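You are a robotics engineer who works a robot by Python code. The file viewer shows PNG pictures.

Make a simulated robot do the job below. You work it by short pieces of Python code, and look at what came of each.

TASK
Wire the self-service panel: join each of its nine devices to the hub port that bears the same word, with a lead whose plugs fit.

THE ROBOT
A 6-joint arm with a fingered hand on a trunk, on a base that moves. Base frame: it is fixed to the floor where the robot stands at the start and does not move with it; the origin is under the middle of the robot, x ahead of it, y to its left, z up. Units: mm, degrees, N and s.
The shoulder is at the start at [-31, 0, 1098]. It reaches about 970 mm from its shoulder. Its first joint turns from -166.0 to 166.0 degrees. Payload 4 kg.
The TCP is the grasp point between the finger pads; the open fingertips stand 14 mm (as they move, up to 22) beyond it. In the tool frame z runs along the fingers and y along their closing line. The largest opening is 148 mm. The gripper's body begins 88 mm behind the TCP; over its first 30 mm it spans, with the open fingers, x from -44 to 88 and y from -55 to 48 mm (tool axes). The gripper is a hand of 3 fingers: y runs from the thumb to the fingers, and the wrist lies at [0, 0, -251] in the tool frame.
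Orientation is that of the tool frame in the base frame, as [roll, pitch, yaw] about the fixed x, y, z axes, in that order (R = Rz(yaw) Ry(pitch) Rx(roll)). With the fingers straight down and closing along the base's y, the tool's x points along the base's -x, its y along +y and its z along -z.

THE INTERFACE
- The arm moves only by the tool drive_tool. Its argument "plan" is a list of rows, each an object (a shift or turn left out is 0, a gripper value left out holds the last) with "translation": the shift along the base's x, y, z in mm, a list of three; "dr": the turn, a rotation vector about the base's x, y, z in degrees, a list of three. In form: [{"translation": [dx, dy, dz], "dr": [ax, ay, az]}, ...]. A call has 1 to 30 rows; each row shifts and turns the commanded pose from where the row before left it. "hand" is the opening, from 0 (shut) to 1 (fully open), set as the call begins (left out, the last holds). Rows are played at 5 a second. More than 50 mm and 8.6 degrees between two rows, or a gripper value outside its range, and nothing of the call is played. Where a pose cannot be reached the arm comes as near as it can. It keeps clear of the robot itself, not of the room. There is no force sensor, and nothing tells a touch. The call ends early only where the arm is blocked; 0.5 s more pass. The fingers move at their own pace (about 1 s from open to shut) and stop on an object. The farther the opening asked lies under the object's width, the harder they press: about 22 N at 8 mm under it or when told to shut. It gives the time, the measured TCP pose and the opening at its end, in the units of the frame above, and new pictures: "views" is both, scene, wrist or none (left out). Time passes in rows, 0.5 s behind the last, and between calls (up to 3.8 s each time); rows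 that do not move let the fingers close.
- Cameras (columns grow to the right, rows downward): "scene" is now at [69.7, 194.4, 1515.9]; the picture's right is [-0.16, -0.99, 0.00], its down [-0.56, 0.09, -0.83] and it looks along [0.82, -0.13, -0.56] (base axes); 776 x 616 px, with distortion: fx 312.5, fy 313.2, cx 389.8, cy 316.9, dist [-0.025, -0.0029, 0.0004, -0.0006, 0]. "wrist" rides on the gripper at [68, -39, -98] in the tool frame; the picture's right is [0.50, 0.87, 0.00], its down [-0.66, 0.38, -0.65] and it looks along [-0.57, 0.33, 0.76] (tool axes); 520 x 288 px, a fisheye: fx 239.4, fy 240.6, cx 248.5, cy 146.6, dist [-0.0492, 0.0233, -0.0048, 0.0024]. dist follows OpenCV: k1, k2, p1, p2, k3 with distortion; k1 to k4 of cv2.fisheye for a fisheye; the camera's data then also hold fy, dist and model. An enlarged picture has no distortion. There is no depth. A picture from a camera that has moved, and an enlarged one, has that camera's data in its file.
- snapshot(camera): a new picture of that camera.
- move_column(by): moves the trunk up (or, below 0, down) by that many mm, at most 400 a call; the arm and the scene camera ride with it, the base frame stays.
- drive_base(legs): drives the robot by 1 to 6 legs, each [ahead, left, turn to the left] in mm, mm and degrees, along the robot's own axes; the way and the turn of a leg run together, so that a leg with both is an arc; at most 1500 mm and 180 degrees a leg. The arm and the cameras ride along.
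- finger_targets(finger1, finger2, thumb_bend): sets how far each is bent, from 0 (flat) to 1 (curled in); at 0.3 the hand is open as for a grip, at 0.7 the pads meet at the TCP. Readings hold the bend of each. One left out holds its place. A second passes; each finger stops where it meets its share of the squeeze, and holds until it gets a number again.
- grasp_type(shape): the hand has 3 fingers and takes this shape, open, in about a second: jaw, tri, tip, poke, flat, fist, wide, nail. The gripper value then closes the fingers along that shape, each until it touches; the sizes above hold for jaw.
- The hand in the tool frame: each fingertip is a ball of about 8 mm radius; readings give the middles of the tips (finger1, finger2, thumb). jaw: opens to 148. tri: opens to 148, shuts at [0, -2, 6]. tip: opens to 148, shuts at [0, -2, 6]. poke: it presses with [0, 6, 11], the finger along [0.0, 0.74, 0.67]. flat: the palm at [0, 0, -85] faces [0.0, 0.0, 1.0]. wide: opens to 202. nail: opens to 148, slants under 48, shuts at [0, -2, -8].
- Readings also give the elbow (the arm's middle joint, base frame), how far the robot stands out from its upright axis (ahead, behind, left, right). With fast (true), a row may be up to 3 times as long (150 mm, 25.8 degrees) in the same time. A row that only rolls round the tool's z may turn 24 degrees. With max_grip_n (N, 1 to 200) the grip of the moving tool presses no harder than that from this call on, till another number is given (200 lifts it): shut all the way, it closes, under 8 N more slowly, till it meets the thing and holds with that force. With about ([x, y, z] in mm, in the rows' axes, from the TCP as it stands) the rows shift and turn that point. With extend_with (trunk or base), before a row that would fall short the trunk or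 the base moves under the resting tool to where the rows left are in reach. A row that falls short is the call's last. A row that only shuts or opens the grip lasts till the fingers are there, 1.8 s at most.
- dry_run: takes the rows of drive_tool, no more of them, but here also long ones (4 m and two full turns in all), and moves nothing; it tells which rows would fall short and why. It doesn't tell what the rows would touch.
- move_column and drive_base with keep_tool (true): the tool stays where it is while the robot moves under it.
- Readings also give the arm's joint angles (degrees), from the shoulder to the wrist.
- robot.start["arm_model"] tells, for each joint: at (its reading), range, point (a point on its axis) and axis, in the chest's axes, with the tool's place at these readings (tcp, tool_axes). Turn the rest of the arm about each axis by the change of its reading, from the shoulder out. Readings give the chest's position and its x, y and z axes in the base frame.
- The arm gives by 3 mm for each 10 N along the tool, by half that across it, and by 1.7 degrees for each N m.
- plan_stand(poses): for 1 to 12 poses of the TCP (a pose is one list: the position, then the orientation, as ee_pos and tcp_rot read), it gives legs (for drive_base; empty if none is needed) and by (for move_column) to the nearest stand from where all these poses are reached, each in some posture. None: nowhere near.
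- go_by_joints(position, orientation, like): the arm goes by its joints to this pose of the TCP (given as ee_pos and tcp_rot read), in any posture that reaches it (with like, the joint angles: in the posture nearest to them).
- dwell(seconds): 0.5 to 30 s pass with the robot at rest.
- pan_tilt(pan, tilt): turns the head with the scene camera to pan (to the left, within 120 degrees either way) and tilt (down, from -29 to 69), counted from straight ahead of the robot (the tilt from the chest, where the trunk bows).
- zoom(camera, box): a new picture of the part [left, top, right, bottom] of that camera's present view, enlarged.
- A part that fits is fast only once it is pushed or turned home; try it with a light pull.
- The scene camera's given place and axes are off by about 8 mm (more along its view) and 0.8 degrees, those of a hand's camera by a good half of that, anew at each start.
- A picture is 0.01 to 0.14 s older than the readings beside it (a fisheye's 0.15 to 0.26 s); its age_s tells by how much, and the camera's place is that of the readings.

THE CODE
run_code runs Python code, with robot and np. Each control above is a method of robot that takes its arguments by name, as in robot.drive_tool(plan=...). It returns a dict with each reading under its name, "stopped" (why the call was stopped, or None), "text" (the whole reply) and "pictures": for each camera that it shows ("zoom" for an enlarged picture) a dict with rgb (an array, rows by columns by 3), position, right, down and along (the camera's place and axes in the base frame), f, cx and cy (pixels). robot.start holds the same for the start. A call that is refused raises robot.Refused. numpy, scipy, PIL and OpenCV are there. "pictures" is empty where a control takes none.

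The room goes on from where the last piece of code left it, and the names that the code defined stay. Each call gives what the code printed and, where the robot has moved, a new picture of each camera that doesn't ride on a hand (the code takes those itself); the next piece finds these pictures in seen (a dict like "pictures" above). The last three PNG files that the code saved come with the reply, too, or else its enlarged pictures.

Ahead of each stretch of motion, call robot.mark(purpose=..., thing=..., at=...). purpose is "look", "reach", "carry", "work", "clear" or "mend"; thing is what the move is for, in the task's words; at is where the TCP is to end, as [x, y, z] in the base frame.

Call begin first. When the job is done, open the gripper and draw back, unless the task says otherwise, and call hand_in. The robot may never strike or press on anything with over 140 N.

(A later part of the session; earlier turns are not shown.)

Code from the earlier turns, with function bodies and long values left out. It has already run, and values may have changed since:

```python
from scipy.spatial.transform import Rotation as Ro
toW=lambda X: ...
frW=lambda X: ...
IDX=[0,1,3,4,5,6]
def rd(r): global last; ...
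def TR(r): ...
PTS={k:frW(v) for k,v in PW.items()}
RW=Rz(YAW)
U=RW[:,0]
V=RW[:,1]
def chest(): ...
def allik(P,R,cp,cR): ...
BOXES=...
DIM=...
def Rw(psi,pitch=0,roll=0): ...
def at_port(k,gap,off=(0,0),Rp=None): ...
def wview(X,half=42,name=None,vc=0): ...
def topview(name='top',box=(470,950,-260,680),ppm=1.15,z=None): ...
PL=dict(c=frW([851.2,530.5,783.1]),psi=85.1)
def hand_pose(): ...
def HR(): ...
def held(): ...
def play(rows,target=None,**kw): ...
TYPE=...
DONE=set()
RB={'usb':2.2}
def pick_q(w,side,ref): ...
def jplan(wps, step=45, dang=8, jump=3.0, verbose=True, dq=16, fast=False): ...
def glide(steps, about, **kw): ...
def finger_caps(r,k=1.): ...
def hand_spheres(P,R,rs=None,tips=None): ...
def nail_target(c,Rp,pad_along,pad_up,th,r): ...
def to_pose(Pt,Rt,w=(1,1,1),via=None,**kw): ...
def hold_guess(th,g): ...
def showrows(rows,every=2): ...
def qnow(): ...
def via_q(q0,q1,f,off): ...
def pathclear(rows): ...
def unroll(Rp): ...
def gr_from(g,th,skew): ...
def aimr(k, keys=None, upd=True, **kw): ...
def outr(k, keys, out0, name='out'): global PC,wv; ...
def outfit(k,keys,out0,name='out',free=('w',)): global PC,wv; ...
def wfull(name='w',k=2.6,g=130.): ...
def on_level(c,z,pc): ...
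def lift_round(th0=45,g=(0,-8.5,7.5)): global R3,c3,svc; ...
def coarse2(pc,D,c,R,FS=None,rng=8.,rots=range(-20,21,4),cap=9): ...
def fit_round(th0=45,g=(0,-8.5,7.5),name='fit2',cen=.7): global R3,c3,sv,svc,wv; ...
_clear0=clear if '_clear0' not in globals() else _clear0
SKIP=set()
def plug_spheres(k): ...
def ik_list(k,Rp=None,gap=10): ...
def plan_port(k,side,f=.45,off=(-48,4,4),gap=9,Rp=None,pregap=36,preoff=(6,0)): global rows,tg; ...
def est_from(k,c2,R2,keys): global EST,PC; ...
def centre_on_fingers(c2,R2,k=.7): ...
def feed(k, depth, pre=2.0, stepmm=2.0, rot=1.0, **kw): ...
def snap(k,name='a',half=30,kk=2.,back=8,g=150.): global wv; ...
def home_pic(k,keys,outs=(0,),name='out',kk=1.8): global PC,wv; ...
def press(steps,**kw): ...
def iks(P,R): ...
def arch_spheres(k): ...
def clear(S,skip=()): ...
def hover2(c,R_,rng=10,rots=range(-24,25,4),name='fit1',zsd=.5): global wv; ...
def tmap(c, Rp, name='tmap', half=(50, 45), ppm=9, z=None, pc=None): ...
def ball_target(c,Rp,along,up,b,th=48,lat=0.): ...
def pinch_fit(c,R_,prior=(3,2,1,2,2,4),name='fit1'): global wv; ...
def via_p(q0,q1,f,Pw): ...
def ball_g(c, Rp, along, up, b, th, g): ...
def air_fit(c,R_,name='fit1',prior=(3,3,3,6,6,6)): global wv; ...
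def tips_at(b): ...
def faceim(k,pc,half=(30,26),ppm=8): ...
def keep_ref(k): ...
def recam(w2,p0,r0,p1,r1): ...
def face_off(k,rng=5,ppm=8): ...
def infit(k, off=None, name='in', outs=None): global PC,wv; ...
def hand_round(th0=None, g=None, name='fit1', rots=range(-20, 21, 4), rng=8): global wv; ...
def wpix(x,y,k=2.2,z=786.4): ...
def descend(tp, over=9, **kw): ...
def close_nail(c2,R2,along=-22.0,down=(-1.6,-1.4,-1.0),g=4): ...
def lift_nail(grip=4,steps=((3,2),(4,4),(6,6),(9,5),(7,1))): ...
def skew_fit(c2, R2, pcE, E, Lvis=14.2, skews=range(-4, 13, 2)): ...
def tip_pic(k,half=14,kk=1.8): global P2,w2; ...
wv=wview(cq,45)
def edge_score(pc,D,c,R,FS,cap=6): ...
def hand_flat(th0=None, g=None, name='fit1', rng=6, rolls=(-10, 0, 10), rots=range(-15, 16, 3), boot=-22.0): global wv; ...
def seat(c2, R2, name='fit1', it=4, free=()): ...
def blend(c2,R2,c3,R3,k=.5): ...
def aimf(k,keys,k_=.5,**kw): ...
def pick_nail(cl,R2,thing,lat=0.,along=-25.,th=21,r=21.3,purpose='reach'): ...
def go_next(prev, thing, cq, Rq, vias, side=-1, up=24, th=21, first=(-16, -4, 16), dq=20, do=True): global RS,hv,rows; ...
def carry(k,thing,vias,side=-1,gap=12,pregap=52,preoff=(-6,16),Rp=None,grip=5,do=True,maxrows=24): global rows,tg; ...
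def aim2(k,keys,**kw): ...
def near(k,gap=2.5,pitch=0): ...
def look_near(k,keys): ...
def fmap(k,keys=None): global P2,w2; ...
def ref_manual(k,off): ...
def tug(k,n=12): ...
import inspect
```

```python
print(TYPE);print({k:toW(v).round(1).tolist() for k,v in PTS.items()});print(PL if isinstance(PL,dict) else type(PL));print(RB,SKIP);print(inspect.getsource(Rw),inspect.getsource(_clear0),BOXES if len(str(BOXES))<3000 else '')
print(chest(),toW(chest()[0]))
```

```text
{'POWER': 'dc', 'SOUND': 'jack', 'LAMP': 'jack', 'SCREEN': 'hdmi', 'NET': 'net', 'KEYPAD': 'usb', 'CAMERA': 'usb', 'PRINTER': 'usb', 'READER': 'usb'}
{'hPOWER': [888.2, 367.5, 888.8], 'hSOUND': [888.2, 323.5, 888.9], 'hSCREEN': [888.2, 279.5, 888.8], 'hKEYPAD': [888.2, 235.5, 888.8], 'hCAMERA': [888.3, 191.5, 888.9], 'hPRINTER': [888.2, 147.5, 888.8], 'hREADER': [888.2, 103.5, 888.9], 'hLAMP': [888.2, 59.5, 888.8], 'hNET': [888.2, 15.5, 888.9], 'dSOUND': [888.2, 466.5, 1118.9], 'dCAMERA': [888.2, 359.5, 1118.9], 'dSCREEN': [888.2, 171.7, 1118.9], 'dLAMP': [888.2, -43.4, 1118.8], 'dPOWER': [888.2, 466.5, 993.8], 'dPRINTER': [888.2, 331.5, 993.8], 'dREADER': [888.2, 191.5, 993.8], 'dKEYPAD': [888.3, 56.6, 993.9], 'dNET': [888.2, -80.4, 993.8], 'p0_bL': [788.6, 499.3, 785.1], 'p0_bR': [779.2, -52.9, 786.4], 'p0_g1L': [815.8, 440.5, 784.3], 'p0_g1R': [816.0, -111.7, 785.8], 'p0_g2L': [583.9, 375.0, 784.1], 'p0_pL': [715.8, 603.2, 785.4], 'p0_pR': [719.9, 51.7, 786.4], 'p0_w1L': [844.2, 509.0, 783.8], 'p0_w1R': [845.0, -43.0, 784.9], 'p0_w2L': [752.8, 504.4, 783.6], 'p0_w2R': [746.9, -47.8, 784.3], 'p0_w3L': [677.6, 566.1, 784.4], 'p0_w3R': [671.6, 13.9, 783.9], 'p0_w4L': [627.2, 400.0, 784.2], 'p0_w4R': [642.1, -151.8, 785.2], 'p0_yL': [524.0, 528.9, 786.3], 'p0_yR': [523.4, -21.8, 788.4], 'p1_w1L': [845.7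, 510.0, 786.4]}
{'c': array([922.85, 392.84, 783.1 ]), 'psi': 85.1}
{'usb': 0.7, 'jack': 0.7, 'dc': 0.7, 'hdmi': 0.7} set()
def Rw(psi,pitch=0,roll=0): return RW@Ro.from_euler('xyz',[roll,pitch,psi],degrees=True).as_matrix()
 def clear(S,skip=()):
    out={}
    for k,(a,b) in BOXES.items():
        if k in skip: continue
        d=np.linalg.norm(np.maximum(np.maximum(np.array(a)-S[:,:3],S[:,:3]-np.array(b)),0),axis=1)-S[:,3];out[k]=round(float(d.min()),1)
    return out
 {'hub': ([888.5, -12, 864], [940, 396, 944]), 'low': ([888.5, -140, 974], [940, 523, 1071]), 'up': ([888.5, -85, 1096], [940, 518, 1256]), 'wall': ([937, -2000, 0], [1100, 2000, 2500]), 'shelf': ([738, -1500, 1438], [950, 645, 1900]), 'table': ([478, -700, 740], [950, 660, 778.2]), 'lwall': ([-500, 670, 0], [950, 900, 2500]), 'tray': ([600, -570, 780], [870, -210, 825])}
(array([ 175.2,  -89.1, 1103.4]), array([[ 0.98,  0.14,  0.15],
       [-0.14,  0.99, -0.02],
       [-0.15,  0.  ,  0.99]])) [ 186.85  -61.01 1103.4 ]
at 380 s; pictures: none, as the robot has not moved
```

```python
cp,cR=chest()
def iks_at(P,R,dv,du=0): return [np.round(s)[IDX].astype(int).tolist() for s in allik(P,R,cp+V*dv+U*du,cR)]
cg=frW(np.array([565,-177,786.4]));Rg=Rw(-90);cy=frW(np.array([523,-26,786.]));Ry_=Rw(-90)
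def port_pose(k,th,back=45,up=0): return nail_target(PTS[k]-U*14,Rw(0),-25,up,th,10)
for dv in (0,-50,-80,-110):
    print('dv',dv)
    print(' g',iks_at(*nail_target(cg,Rg,-25.5,24,21,21.3),dv));print(' y',iks_at(*nail_target(cy,Ry_,-25.5,24,21,21.3),dv))
    for k in ('hLAMP','hNET'):
        print(' ',k,[[s for s in iks_at(*port_pose(k,th),dv) if s[4]<0][:1] for th in (24,30,36,42)])
```

```text
dv 0
 g [[3, 28, 134, -68, 22, -26], [3, 28, 134, 112, -22, 154]]
 y [[-23, 28, 136, -56, 28, -12], [-23, 28, 136, 124, -28, 168]]
  hLAMP [[[-12, 36, 93, 160, -20, 29]], [[-12, 34, 98, 139, -12, 51]], [[-13, 34, 103, 86, -10, 104]], [[-13, 34, 107, 46, -15, 144]]]
  hNET [[], [[-8, 33, 100, 147, -10, 39]], [[-8, 33, 105, 72, -6, 114]], [[-8, 33, 109, 30, -14, 156]]]
dv -50
 g [[-5, 28, 133, -63, 25, -23], [-5, 28, 133, 117, -25, 157]]
 y [[-30, 30, 132, -48, 31, -13], [-30, 30, 132, 132, -31, 167]]
  hLAMP [[[-17, 37, 90, 156, -23, 38]], [[-18, 36, 95, 135, -16, 58]], [[-18, 35, 100, 97, -13, 96]], [[-19, 35, 104, 62, -17, 132]]]
  hNET [[[-12, 36, 92, 160, -21, 31]], [[-13, 34, 98, 138, -13, 52]], [[-14, 34, 103, 88, -10, 102]], [[-14, 34, 107, 48, -15, 142]]]
dv -80
 g [[-10, 28, 133, -59, 26, -23], [-10, 28, 133, 121, -26, 157]]
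 y [[-34, 31, 129, -43, 33, -14], [-34, 31, 129, 137, -33, 166]]
  hLAMP [[[-20, 39, 87, 154, -25, 42]], [[-21, 37, 93, 134, -19, 61]], [[-21, 37, 97, 102, -16, 93]], [[-22, 36, 101, 70, -19, 126]]]
  hNET [[[-16, 37, 91, 157, -22, 36]], [[-16, 35, 96, 136, -15, 57]], [[-17, 35, 101, 95, -12, 98]], [[-17, 35, 105, 58, -17, 135]]]
dv -110
 g [[-14, 29, 131, -55, 28, -22], [-14, 29, 131, 125, -28, 158]]
 y [[-38, 32, 126, -39, 35, -15], [-38, 32, 126, 141, -35, 165]]
  hLAMP [[[-23, 40, 84, 152, -28, 45]], [[-23, 39, 90, 135, -21, 63]], [[-24, 38, 94, 107, -18, 91]], [[-25, 38, 99, 78, -20, 120]]]
  hNET [[[-18, 38, 88, 154, -24, 40]], [[-19, 37, 94, 135, -17, 60]], [[-20, 36, 98, 100, -15, 95]], [[-21, 36, 103, 67, -18, 129]]]
at 380 s; pictures: none, as the robot has not moved
```

```python
RS=(15,15,15)
P=TR(last)[0];robot.mark(purpose='clear',thing='white lead at the hub port READER',at=(P+frW(np.array([-34,-8,32.]))).round().tolist())
r=rd(robot.drive_tool(plan=[{'translation':frW(np.array(s,float)).tolist()} for s in [(0,0,0),(-6,-1,7),(-13,-3,12),(-15,-4,13)]],hand=.09));print(r['stopped'],toW(r['ee_pos']),r['fingertips'])
hv=nail_target(cg,Rg,-25.5,24,21,21.3)
robot.mark(purpose='reach',thing='green lead, right plug',at=hv[0].round().tolist())
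r=rd(robot.drive_base(legs=[[0,-80,0]]));print(r['stopped'],toW(r['ee_pos']),toW(chest()[0]))
CUR='jack';DD=DIM['jack']
topview(box=(470,950,-330,300),ppm=1.6)
```

```text
None [820.84  96.48 922.6 ] [[13.2, 8.4, -7.7], [-12.9, 8.1, -8.1], [0.2, -13.9, -8.6]]
None [821.86  18.   922.9 ] [ 187.43 -140.57 1103.7 ]
at 383 s; pictures: scene, top.png
```

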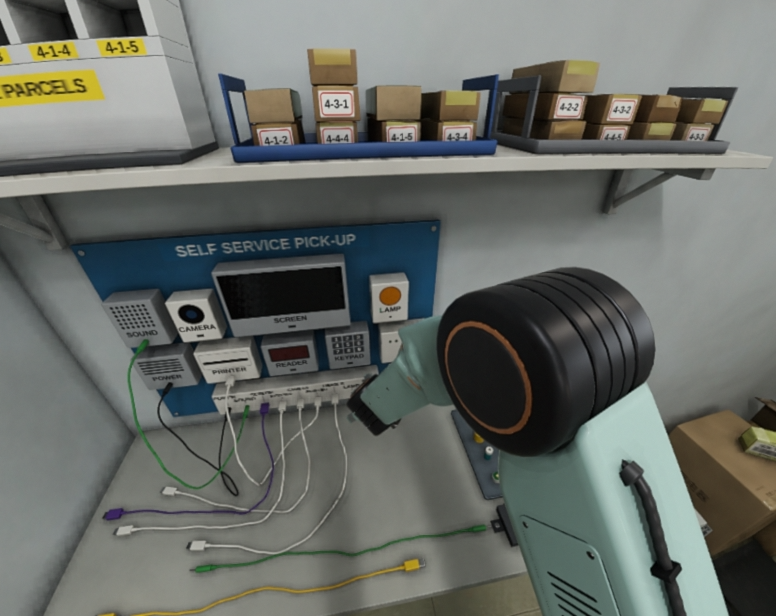

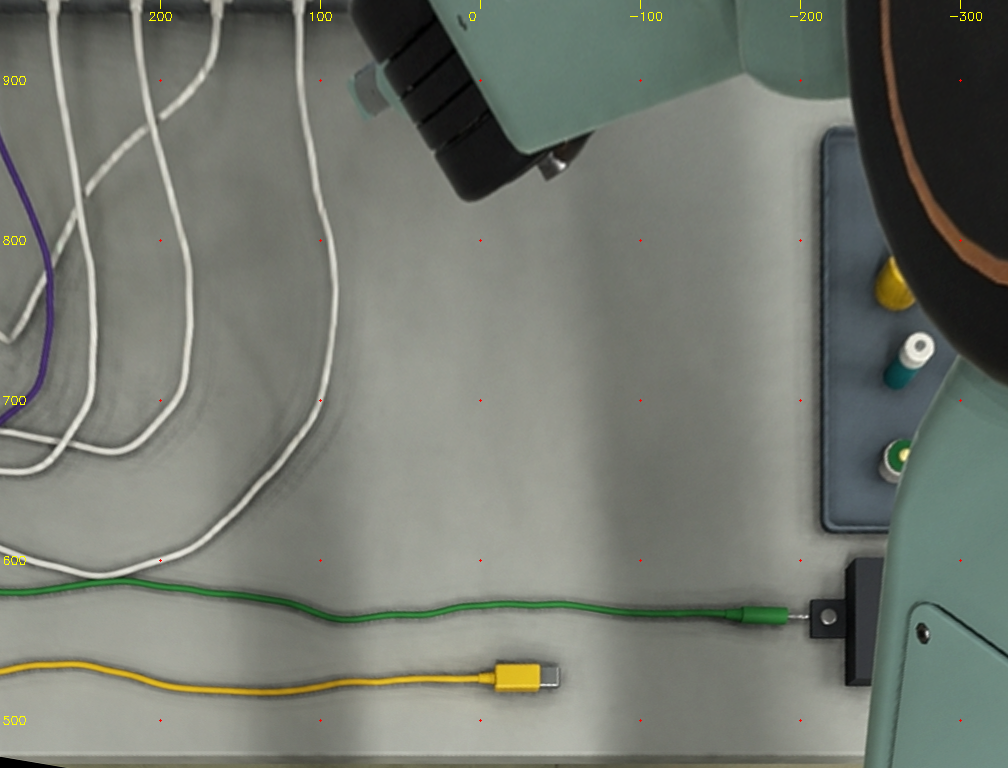

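```python
topview(name='top',box=(500,640,-290,-110),ppm=5.5,z=785)
BOXES['strip']=([518,-470,778],[604,-227,815]);BOXES['tab']=([550,-230,778],[577,-205,786])
cg=frW(np.array([565,-177.5,786.4]));Rg=Rw(-91)
for rs,up,r_ in (((21,21,21),24,21.3),((23,23,23),1.1,23)):
    RS=rs;t=nail_target(cg,Rg,-24.8,up,19.5,r_);print(clear(hand_spheres(*t)))
RS=(15,15,15)
```

```text
{'hub': 283.1, 'low': 269.8, 'up': 274.2, 'wall': 308.1, 'shelf': 378.5, 'table': 22.6, 'lwall': 699.6, 'tray': 27.2, 'strip': 22.9, 'tab': 31.8, 'plugs': 293.5, 'arch': 262.2}
{'hub': 285.2, 'low': 269.8, 'up': 278.6, 'wall': 307.1, 'shelf': 399.4, 'table': -0.4, 'lwall': 700.4, 'tray': 24.5, 'strip': 13.9, 'tab': 12.6, 'plugs': 290.8, 'arch': 261.5}
at 383 s; pictures: top.png
```

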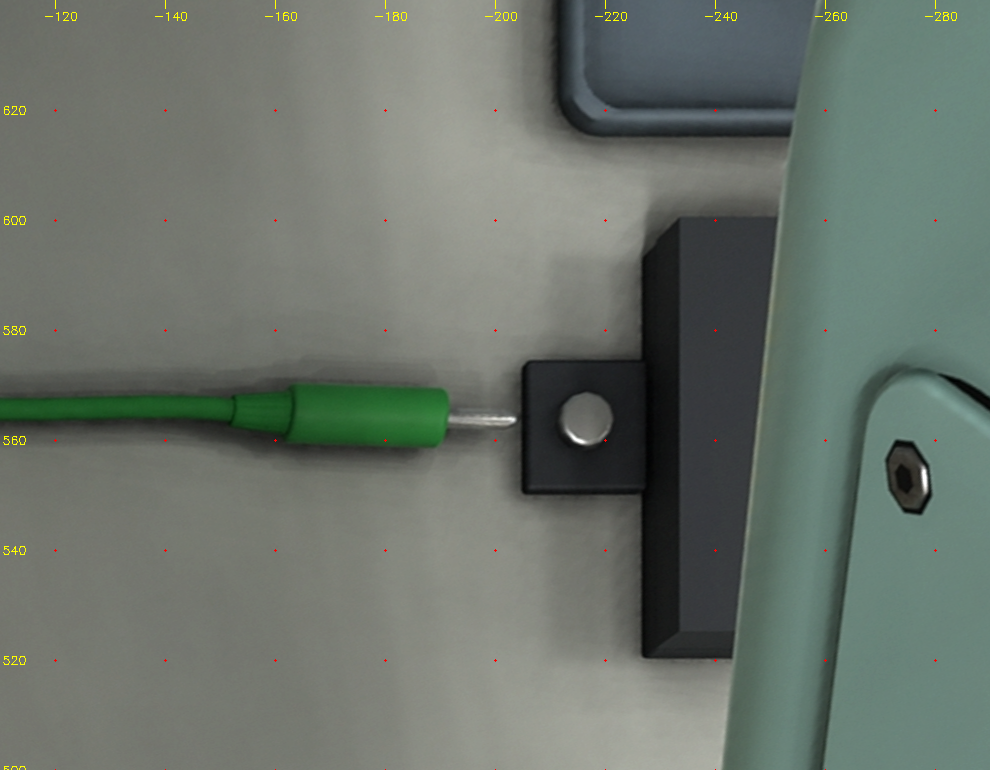

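```python
cg=frW(np.array([564.7,-177,786.4]));Rg=Rw(-91.5);RS=(18,18,18)
hv=nail_target(cg,Rg,-25.5,24,19.5,23);q0=qnow();q1=pick_q(hv,-1,q0);print(q0,q1)
rows=jplan([via_p(q0,q1,.45,(700,-70,900)),via_p(q0,q1,.9,(585,-155,850)),(*hv,-1)],dq=20);print(pathclear(rows));showrows(rows)
```

```text
[-19.54  27.25   0.   111.63  66.99 -17.58 127.13] [ -8.53  28.06   0.   132.71 123.5  -24.79 155.46]
rows 13 max 32 8.0 clear {'hub': 39.4, 'low': 38.5, 'table': 23.4, 'tray': 28.4, 'strip': 25.2, 'tab': 33.1} q [[-20, 27, 112, 67, -18, 127], [-17, 19, 128, 92, -21, 140], [-10, 20, 136, 118, -24, 153], [-9, 28, 133, 124, -25, 155]]
path [[822, 18, 923], [781, -10, 927], [735, -46, 916], [688, -78, 894], [645, -113, 873], [604, -143, 857], [570, -163, 828]]
dry: every row is in reach
{'hub': 44.2, 'low': 43.1, 'up': 104.9, 'wall': 90.0, 'shelf': 280.8, 'table': 23.4, 'lwall': 592.5, 'tray': 28.4, 'strip': 25.2, 'tab': 33.0, 'plugs': 62.3, 'arch': 57.5}
[([850, 5, 943], [0, -18, -4]), ([799, -44, 937], [5, -13, -20]), ([748, -89, 915], [7, -7, -35]), ([695, -132, 887], [7, -2, -50]), ([642, -171, 867], [5, 1, -66]), ([591, -200, 851], [3, 3, -82]), ([563, -211, 807], [-2, 3, -92])]
at 383 s; pictures: scene
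```

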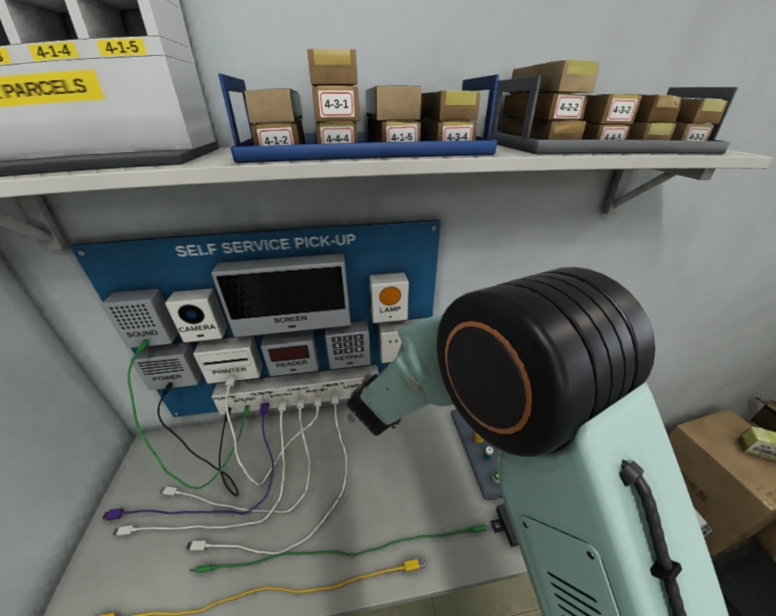

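```python
play(rows,hv,hand=.2);RS=(23,23,23)
c2,R2=hover2(cg,Rg,zsd=1.5);cl=on_level(c2,786.4,wv);print(toW(c2),toW(cl),Ro.from_matrix(RW.T@R2).as_euler('xyz',degrees=True))
```

```text
t 386.2 at [ 564.39 -167.44  806.3 ] err [-0.63 -2.42 -0.4 ] [-0.09, 0.2, -0.03] q [ -8.  28. 133. 124. -25. 155.] bend [0.67, 0.67, 0.55]
fit c [563.52, -178.59, 784.8] rpy [0.0, -0.0, -91.6] {} n [126] sd [0.28, 0.14, 0.53, 0.49, 0.5, 0.34]
tips in plug [[-23.8, -19.5, 25.2], [-24.2, 20.2, 25.4]] seen - expected [-1.2, -1.6, -1.6]
[ 563.52 -178.59  784.8 ] [ 562.61 -178.51  786.4 ] [  0.    -0.01 -91.63]
at 386 s; pictures: scene, fit1.png
```

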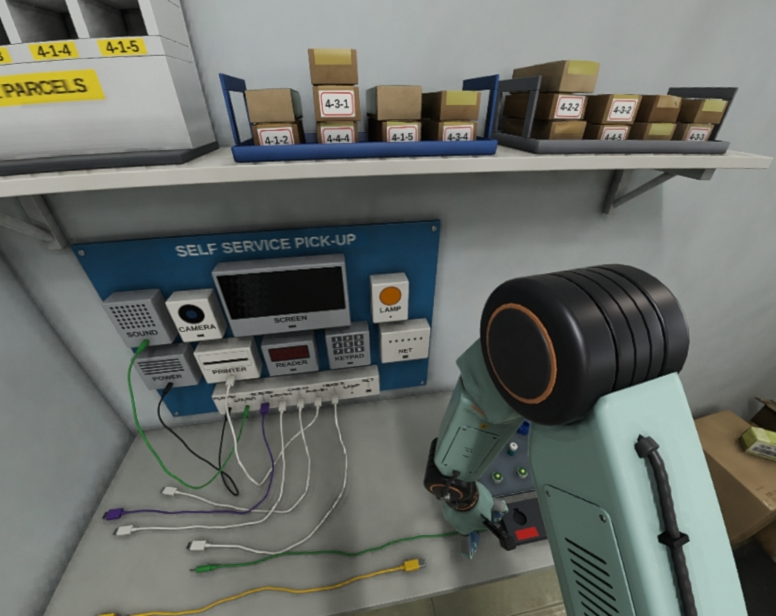

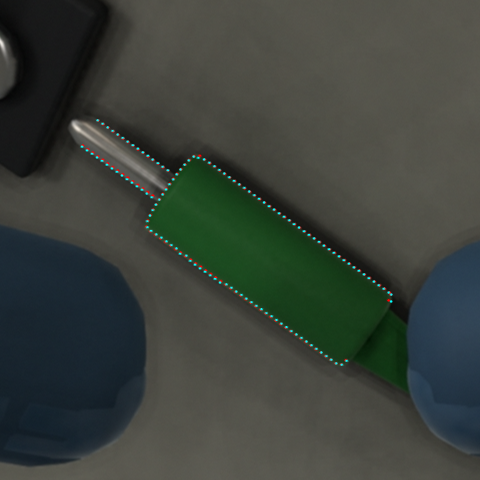

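```python
cl=(cl+c2)/2
c3,R3=pick_nail(cl,R2,'green lead, right plug',lat=0,along=-24.8,th=19.5,r=23)
```

```text
t 387.3 at [563.6, -165.8, 783.8] left [-0.2, -1.5, 0.0] None
fit c [565.24, -176.61, 783.59] rpy [-0.0, -0.0, -91.6] {} n [76] sd [0.37, 0.16, 0.54, 0.5, 0.5, 0.41]
tips in plug [[-22.9, -22.2, 4.7], [-25.0, 17.6, 4.2]] seen - expected [2.2, 1.9, -2.0]
t 388.9 None [0.74, 0.74, 0.57]
[[8.9, 5.6, -9.0], [-8.8, 5.1, -7.5], [-0.5, -17.9, -10.9]] [ 565.5  -164.46  782.05]
fit c [565.56, -177.1, 784.53] rpy [0.2, -0.1, -91.4] {} n [77] sd [0.45, 0.25, 0.71, 1.71, 1.98, 1.18]
tips in plug [[-20.9, -9.3, 4.2], [-20.0, 8.4, 2.9]] th_eff 19.5 skew -0.0
at 389 s; pictures: scene, fit0.png
```

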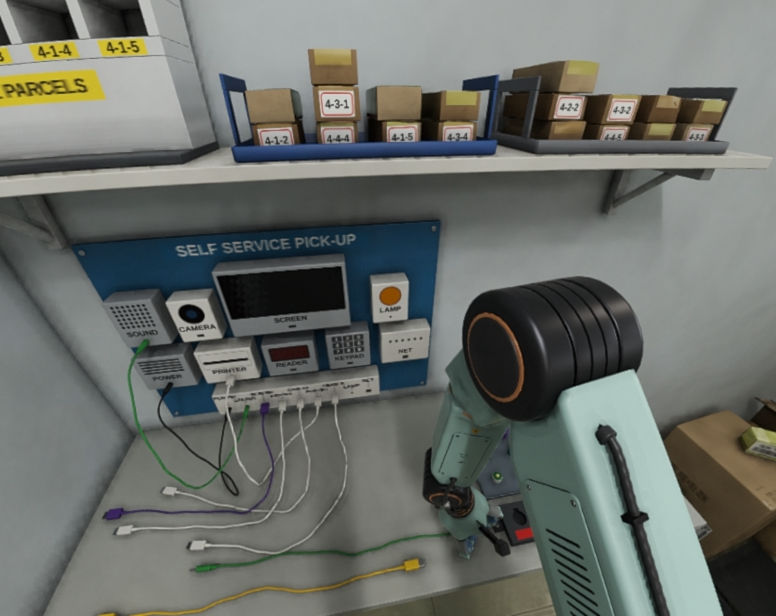

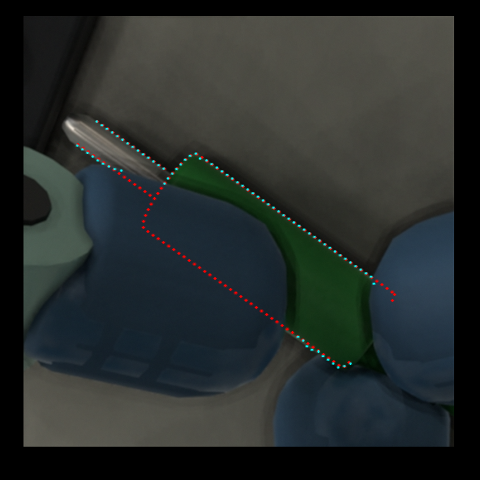

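```python
lift_nail();RS=(9,9,14)
c2,R2=hand_round(38,(0,-9,7));print(toW(c2))
```

```text
390.4 [[9.2, 3.4, -7.6], [-8.3, 2.8, -8.3], [0.2, -14.7, -9.4]] [ 565.95 -161.22  809.7 ]
fit c [564.83, -175.98, 813.36] rpy [0.4, -8.5, -91.6] {'w': 10.2} n [76] sd [0.03, 0.12, 0.17, 0.44, 0.09, 0.05]
in tool [0.23, -13.49, 4.93] th_eff 28.9 tips in plug [[-20.8, -9.0, 2.8], [-20.7, 8.5, 3.7], [-5.9, 0.0, 13.1]]
[ 564.83 -175.98  813.36]
at 390 s; pictures: scene, fit1.png
```

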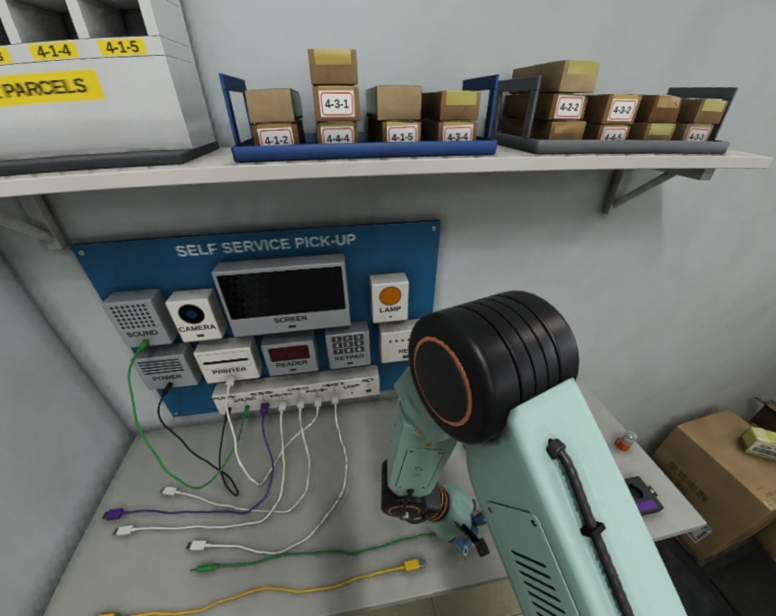

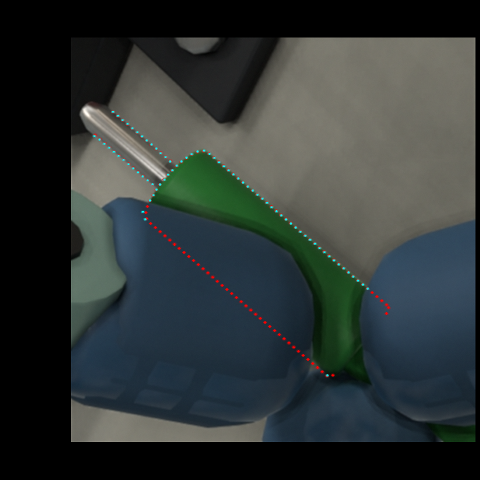

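```python
KEYS=['hLAMP','hNET'];print(ik_list('hLAMP',Rw(0,-2)))
carry('hLAMP','green lead, right plug',[(.3,(630,-115,855)),(.72,(735,5,900))],side=-1,gap=14,Rp=Rw(0,-2),do=False)
```

```text
[[-21, 35, 98, -57, 17, -107], [-22, 35, 98, 123, -17, 73]]
rows 14 max 35 7.9 clear {'hub': 19.8, 'low': 27.3, 'table': 23.5, 'tray': 38.7, 'plugs': 10.2, 'arch': 7.3} q [[-19, 35, 128, 119, -44, 170], [-19, 25, 127, 117, -36, 145], [-24, 24, 116, 115, -24, 109], [-23, 29, 107, 113, -16, 85], [-22, 35, 99, 122, -17, 75]]
path [[566, -161, 810], [600, -139, 836], [632, -113, 855], [666, -73, 865], [708, -23, 885], [749, 18, 906], [783, 48, 903], [833, 60, 885]]
dry: every row is in reach
[([579, -195, 826], [0, -7, -88]), ([631, -166, 853], [0, -1, -74]), ([669, -131, 859], [-1, 2, -58]), ([718, -76, 874], [1, 3, -43]), ([767, -19, 898], [3, 2, -27]), ([807, 26, 909], [3, 0, -11]), ([856, 59, 900], [-1, -3, 2]), ([874, 60, 889], [0, -2, 0])]
{'hub': 19.8, 'low': 27.3, 'up': 108.1, 'wall': 67.7, 'shelf': 274.6, 'table': 26.8, 'lwall': 553.6, 'tray': 38.2, 'strip': 47.4, 'tab': 47.9, 'plugs': 10.2, 'arch': 7.3}
at 390 s; pictures: scene
```

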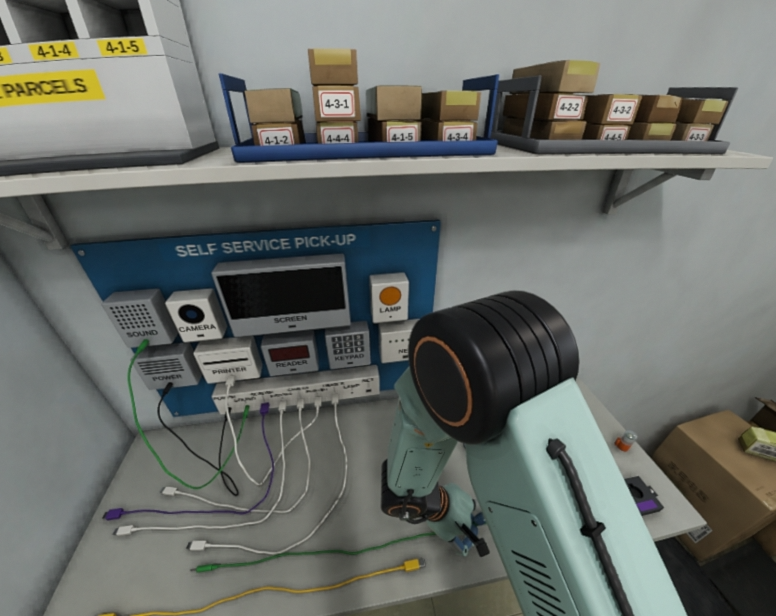

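```python
carry('hLAMP','green lead, right plug',[(.3,(630,-115,855)),(.72,(735,5,900))],side=-1,gap=14,Rp=Rw(0,-2),grip=5)
c2,R2=hand_round();est_from('hLAMP',c2,R2,KEYS);keep_ref('hLAMP');snap('hLAMP','a',half=40,back=14)
```

```text
rows 14 max 35 7.9 clear {'hub': 19.8, 'low': 27.3, 'table': 23.5, 'tray': 38.7, 'plugs': 10.2, 'arch': 7.3} q [[-19, 35, 128, 119, -44, 170], [-19, 25, 127, 117, -36, 145], [-24, 24, 116, 115, -24, 109], [-23, 29, 107, 113, -16, 85], [-22, 35, 99, 122, -17, 75]]
path [[566, -161, 810], [600, -139, 836], [632, -113, 855], [666, -73, 865], [708, -23, 885], [749, 18, 906], [783, 48, 903], [833, 60, 885]]
dry: every row is in reach
t 393.7 at [832.83  59.9  884.3 ] err [ 0.26  0.14 -0.86] [-0.1, 0.04, 0.17] q [-22.  34.  99. 122. -17.  75.] bend [0.74, 0.74, 0.6]
[[7.7, 1.7, -7.6], [-8.4, 1.9, -7.3], [0.9, -11.8, -10.0]]
fit c [849.28, 60.23, 886.47] rpy [-0.0, -2.9, 0.1] {'w': 10.0} n [77] sd [0.1, 0.02, 0.14, 0.09, 0.47, 0.05]
in tool [-0.17, -14.94, 6.58] th_eff 28.1 tips in plug [[-21.4, -7.9, 4.7], [-21.4, 8.2, 4.3], [-10.6, -1.1, 13.1]]
ports [('hLAMP', 30), ('hNET', 43)] corr [1.58, -0.62, -0.89, 0.06, 0.2, -0.16] bias -0.2 rms 0.72
tip - port [-12.26, -0.69, -1.97] rpy [-0.2, -2.8, 0.3]
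at 394 s; pictures: scene, fit1.png, a.png
```

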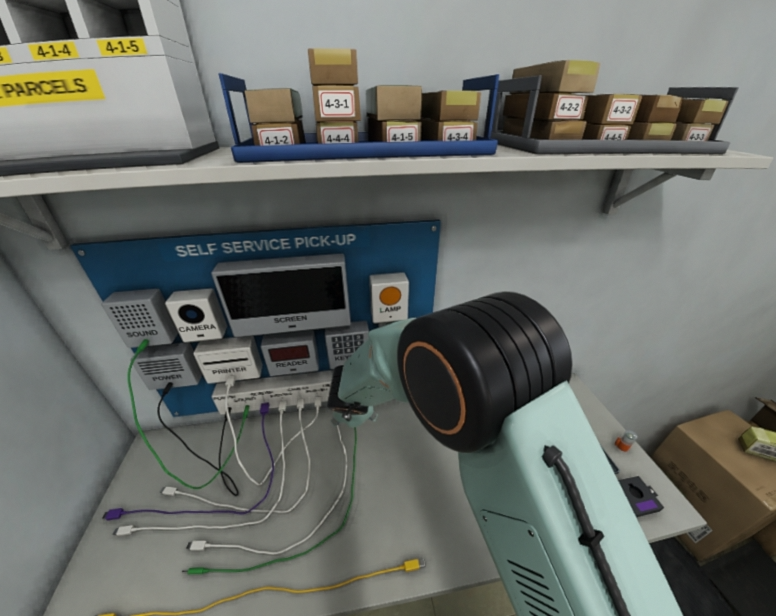

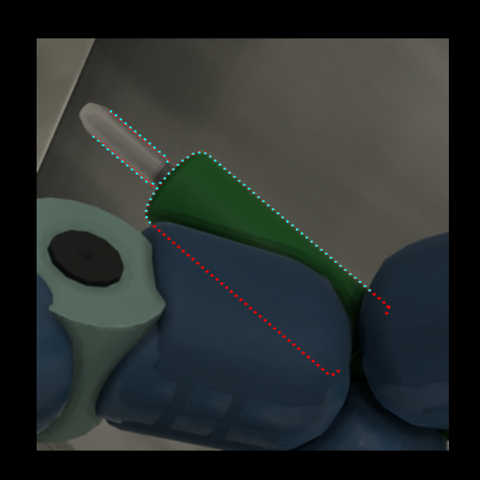

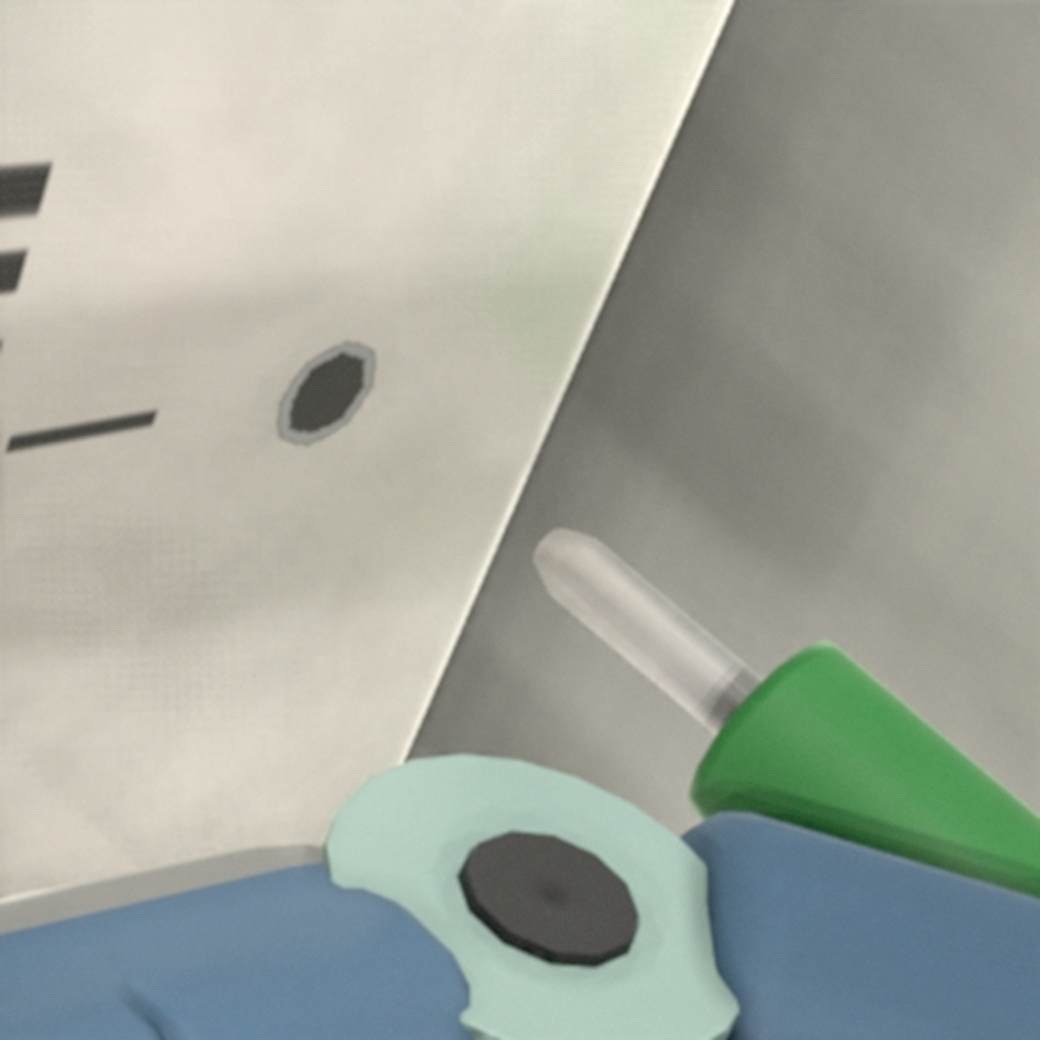

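```python
wE=wv;c3,R3=skew_fit(c2,R2,wE,(270.3,270.3),skews=range(-8,11,2))
wv=wview(c3+R3[:,0]*4,42);est_from('hLAMP',c3,R3,KEYS)
```

```text
-8 12.31; -6 12.7; -4 13.1; -2 13.53; 0 13.97; 2 14.46; 4 14.98; 6 15.55; 8 16.17; 10 16.85; 
th_eff 28.9 skew -0.5
ports [('hLAMP', 30), ('hNET', 36)] corr [2.12, -0.38, -1.85, 0.06, 0.14, -0.21] bias -0.03 rms 0.51
tip - port [-12.71, -0.8, -1.84] rpy [-0.2, -2.1, 0.8]
at 394 s; pictures: 3430_zoom.png, 3433_zoom.png, 3434_zoom.png
```

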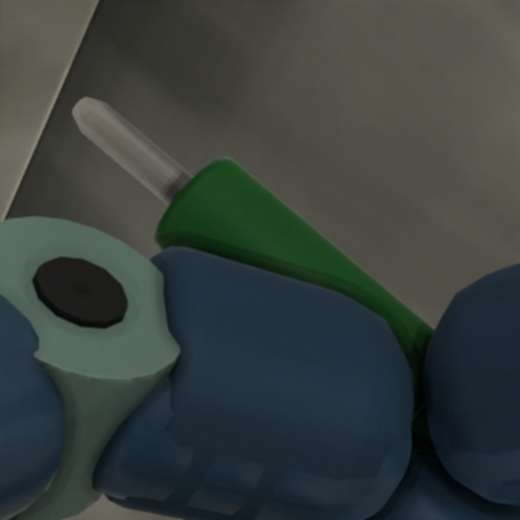

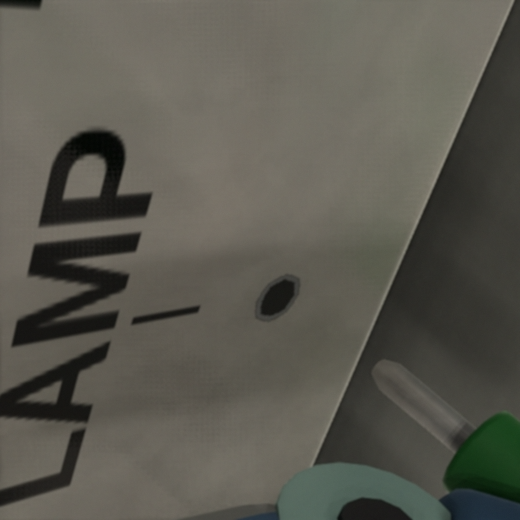

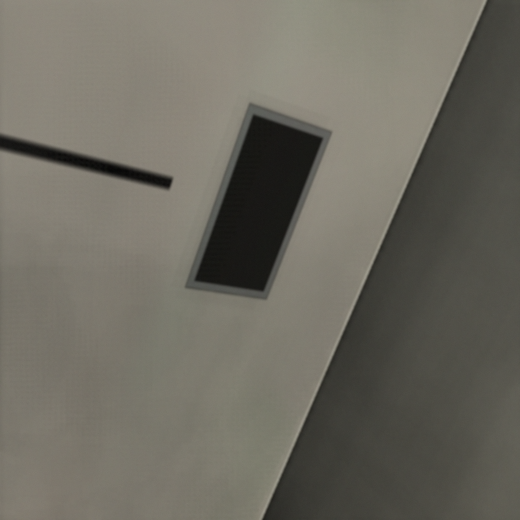

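```python
keep_ref('hLAMP');near('hLAMP',gap=2.5,pitch=-1)
c2,R2=hand_round(name='fit0');est_from('hLAMP',c2,R2,KEYS);tip_pic('hLAMP')
```

```text
t 394.6 asked [10.2, 1.5, 2.7] [0.0, 1.1, -0.8] got [9.5, 0.4, 3.1] None [[7.7, 1.7, -7.6], [-8.4, 1.9, -7.3], [0.9, -11.8, -10.0]]
fit c [858.87, 60.36, 889.15] rpy [-0.2, -1.9, -0.7] {'w': 9.93} n [76] sd [0.1, 0.02, 0.15, 0.09, 0.46, 0.05]
in tool [-0.17, -14.92, 6.61] th_eff 27.9 tips in plug [[-21.3, -7.9, 4.8], [-21.4, 8.2, 4.4], [-10.5, -1.1, 13.2]]
ports [('hLAMP', 23), ('hNET', 44)] corr [0.71, -0.47, 0.13, 0.06, -0.17, 0.11] bias 0.1 rms 0.76
tip - port [-1.43, 0.23, 0.29] rpy [-0.1, -2.0, -0.9]
face off [0.5, 0.5, 0.98] ray [0.44, 0.51, -0.74]
at 395 s; pictures: scene, fit0.png, a.png, face.png
```

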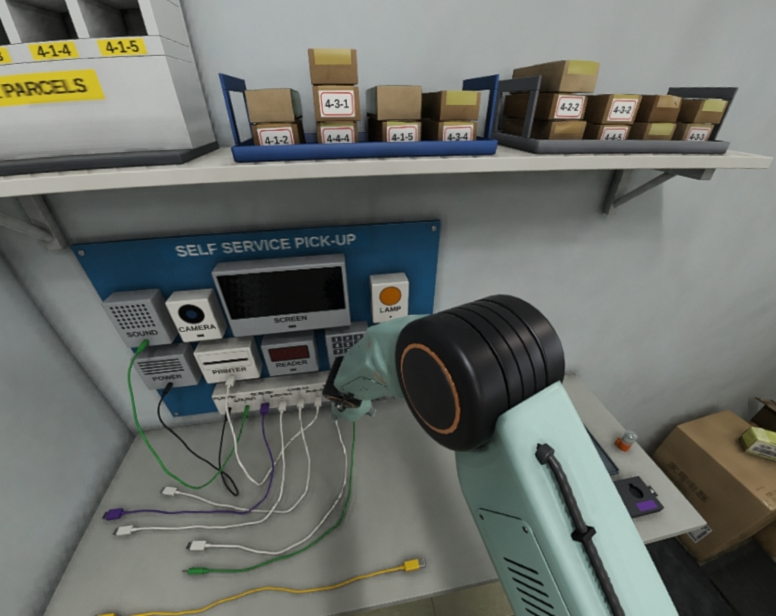

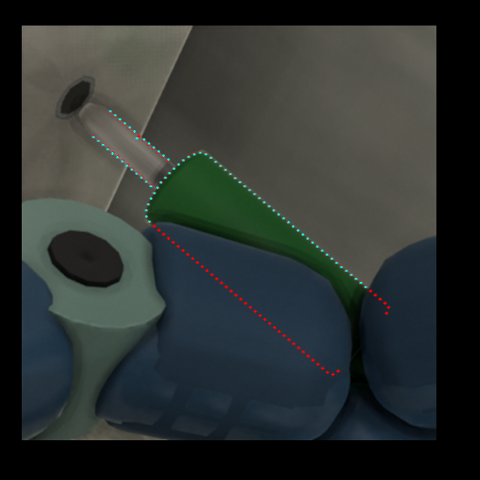

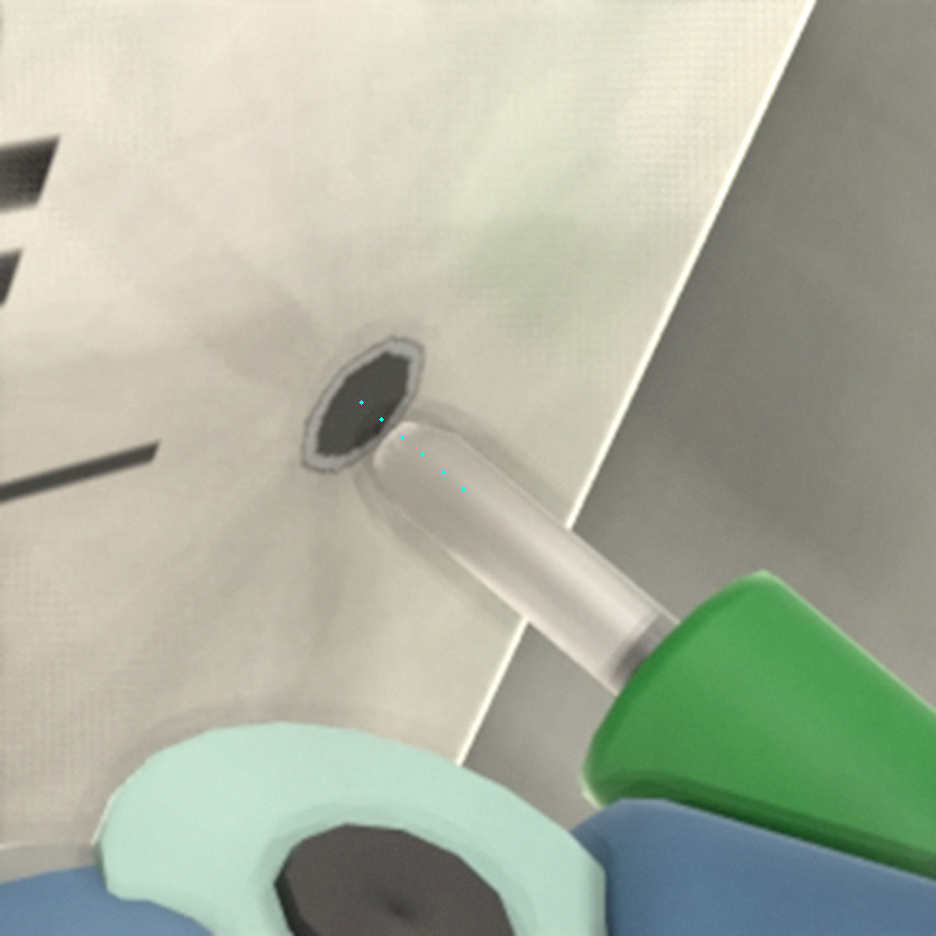

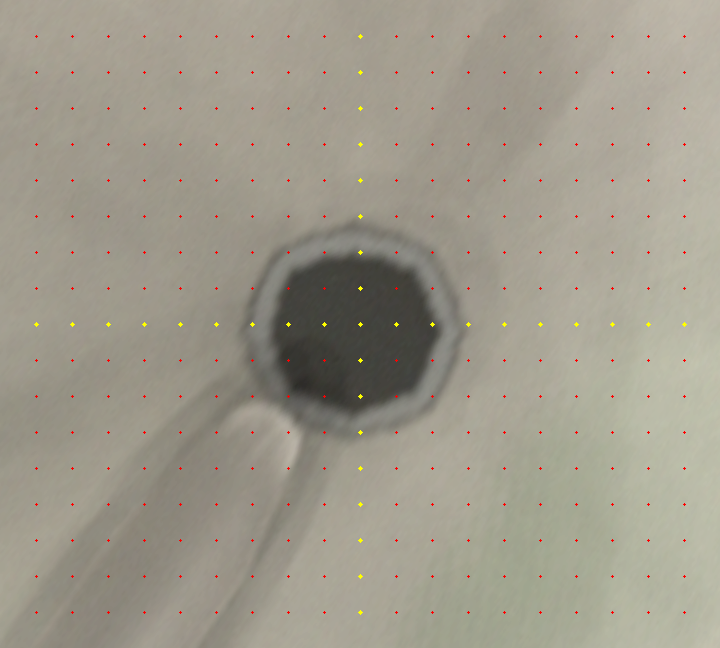

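```python
press([(1.5,-.4,-.1),(2,-.2,0),(2.5,0,0)]);tip_pic('hLAMP',half=20)
```

```text
t 395.6 asked [6.0, -0.6, -0.1] got [5.4, -0.3, -0.7] None [[7.7, 1.7, -7.6], [-7.3, 1.8, -6.8], [0.9, -11.8, -10.0]]
face off [0.5, 0.75, 0.95] ray [0.41, 0.53, -0.75]
at 396 s; pictures: scene, a.png, face.png
```

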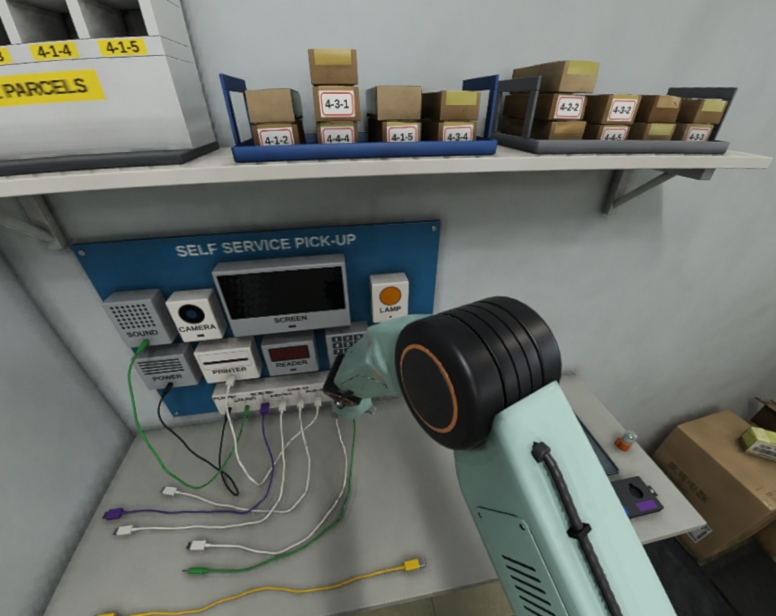

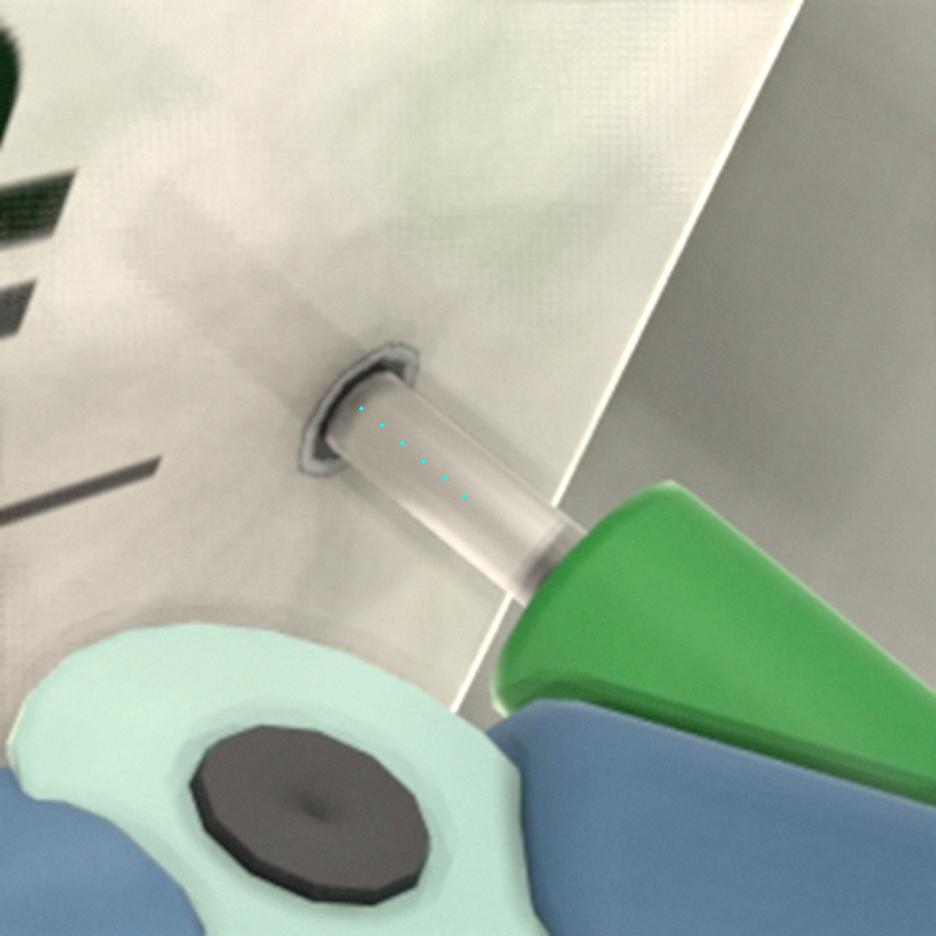

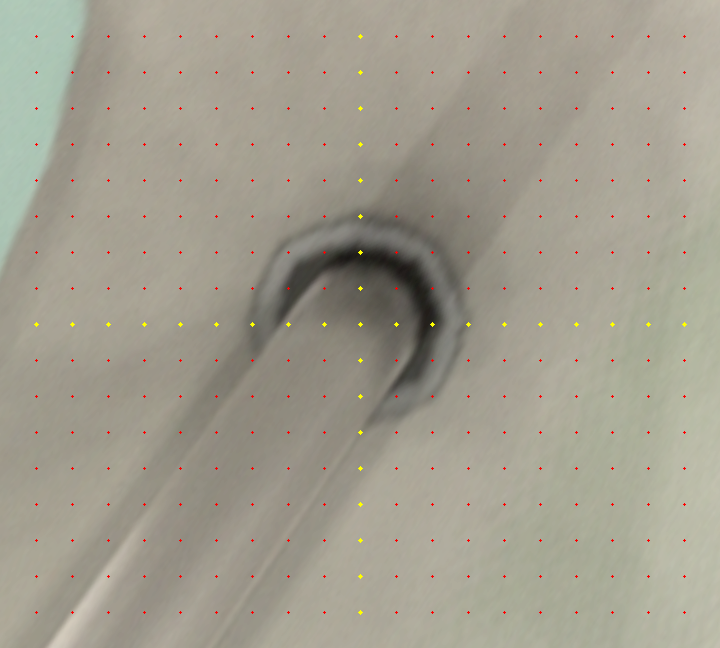

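```python
P,R=hand_pose();c,R_=held();ab=R.T@(c-R_[:,0]*20-P)
glide([((3,0,.8),(0,-4,0),2),((4,0,.6),(0,-7,0),3)],ab,max_grip_n=10)
ci,Ri=infit('hLAMP',outs=np.arange(2,9,.25));snap('hLAMP','a')
```

```text
t 397.1 got [5.1, -0.2, 1.8] asked [7.1, -0.0, 2.1] None [0.74, 0.74, 0.9]
face off [1.0, -0.38, 0.97]
coarse [3.23, 5.0, 0.0, 1.0]
body front [-4.76, 0.44, -0.43] rpy [0.2, 2.2, 1.0] TCP [-34.8, -0.3, -0.4] tips [[-41.1, -7.9, 4.2], [-40.5, 7.1, 3.6], [-35.4, -0.4, 13.6]]
at 397 s; pictures: scene, in.png, a.png
```

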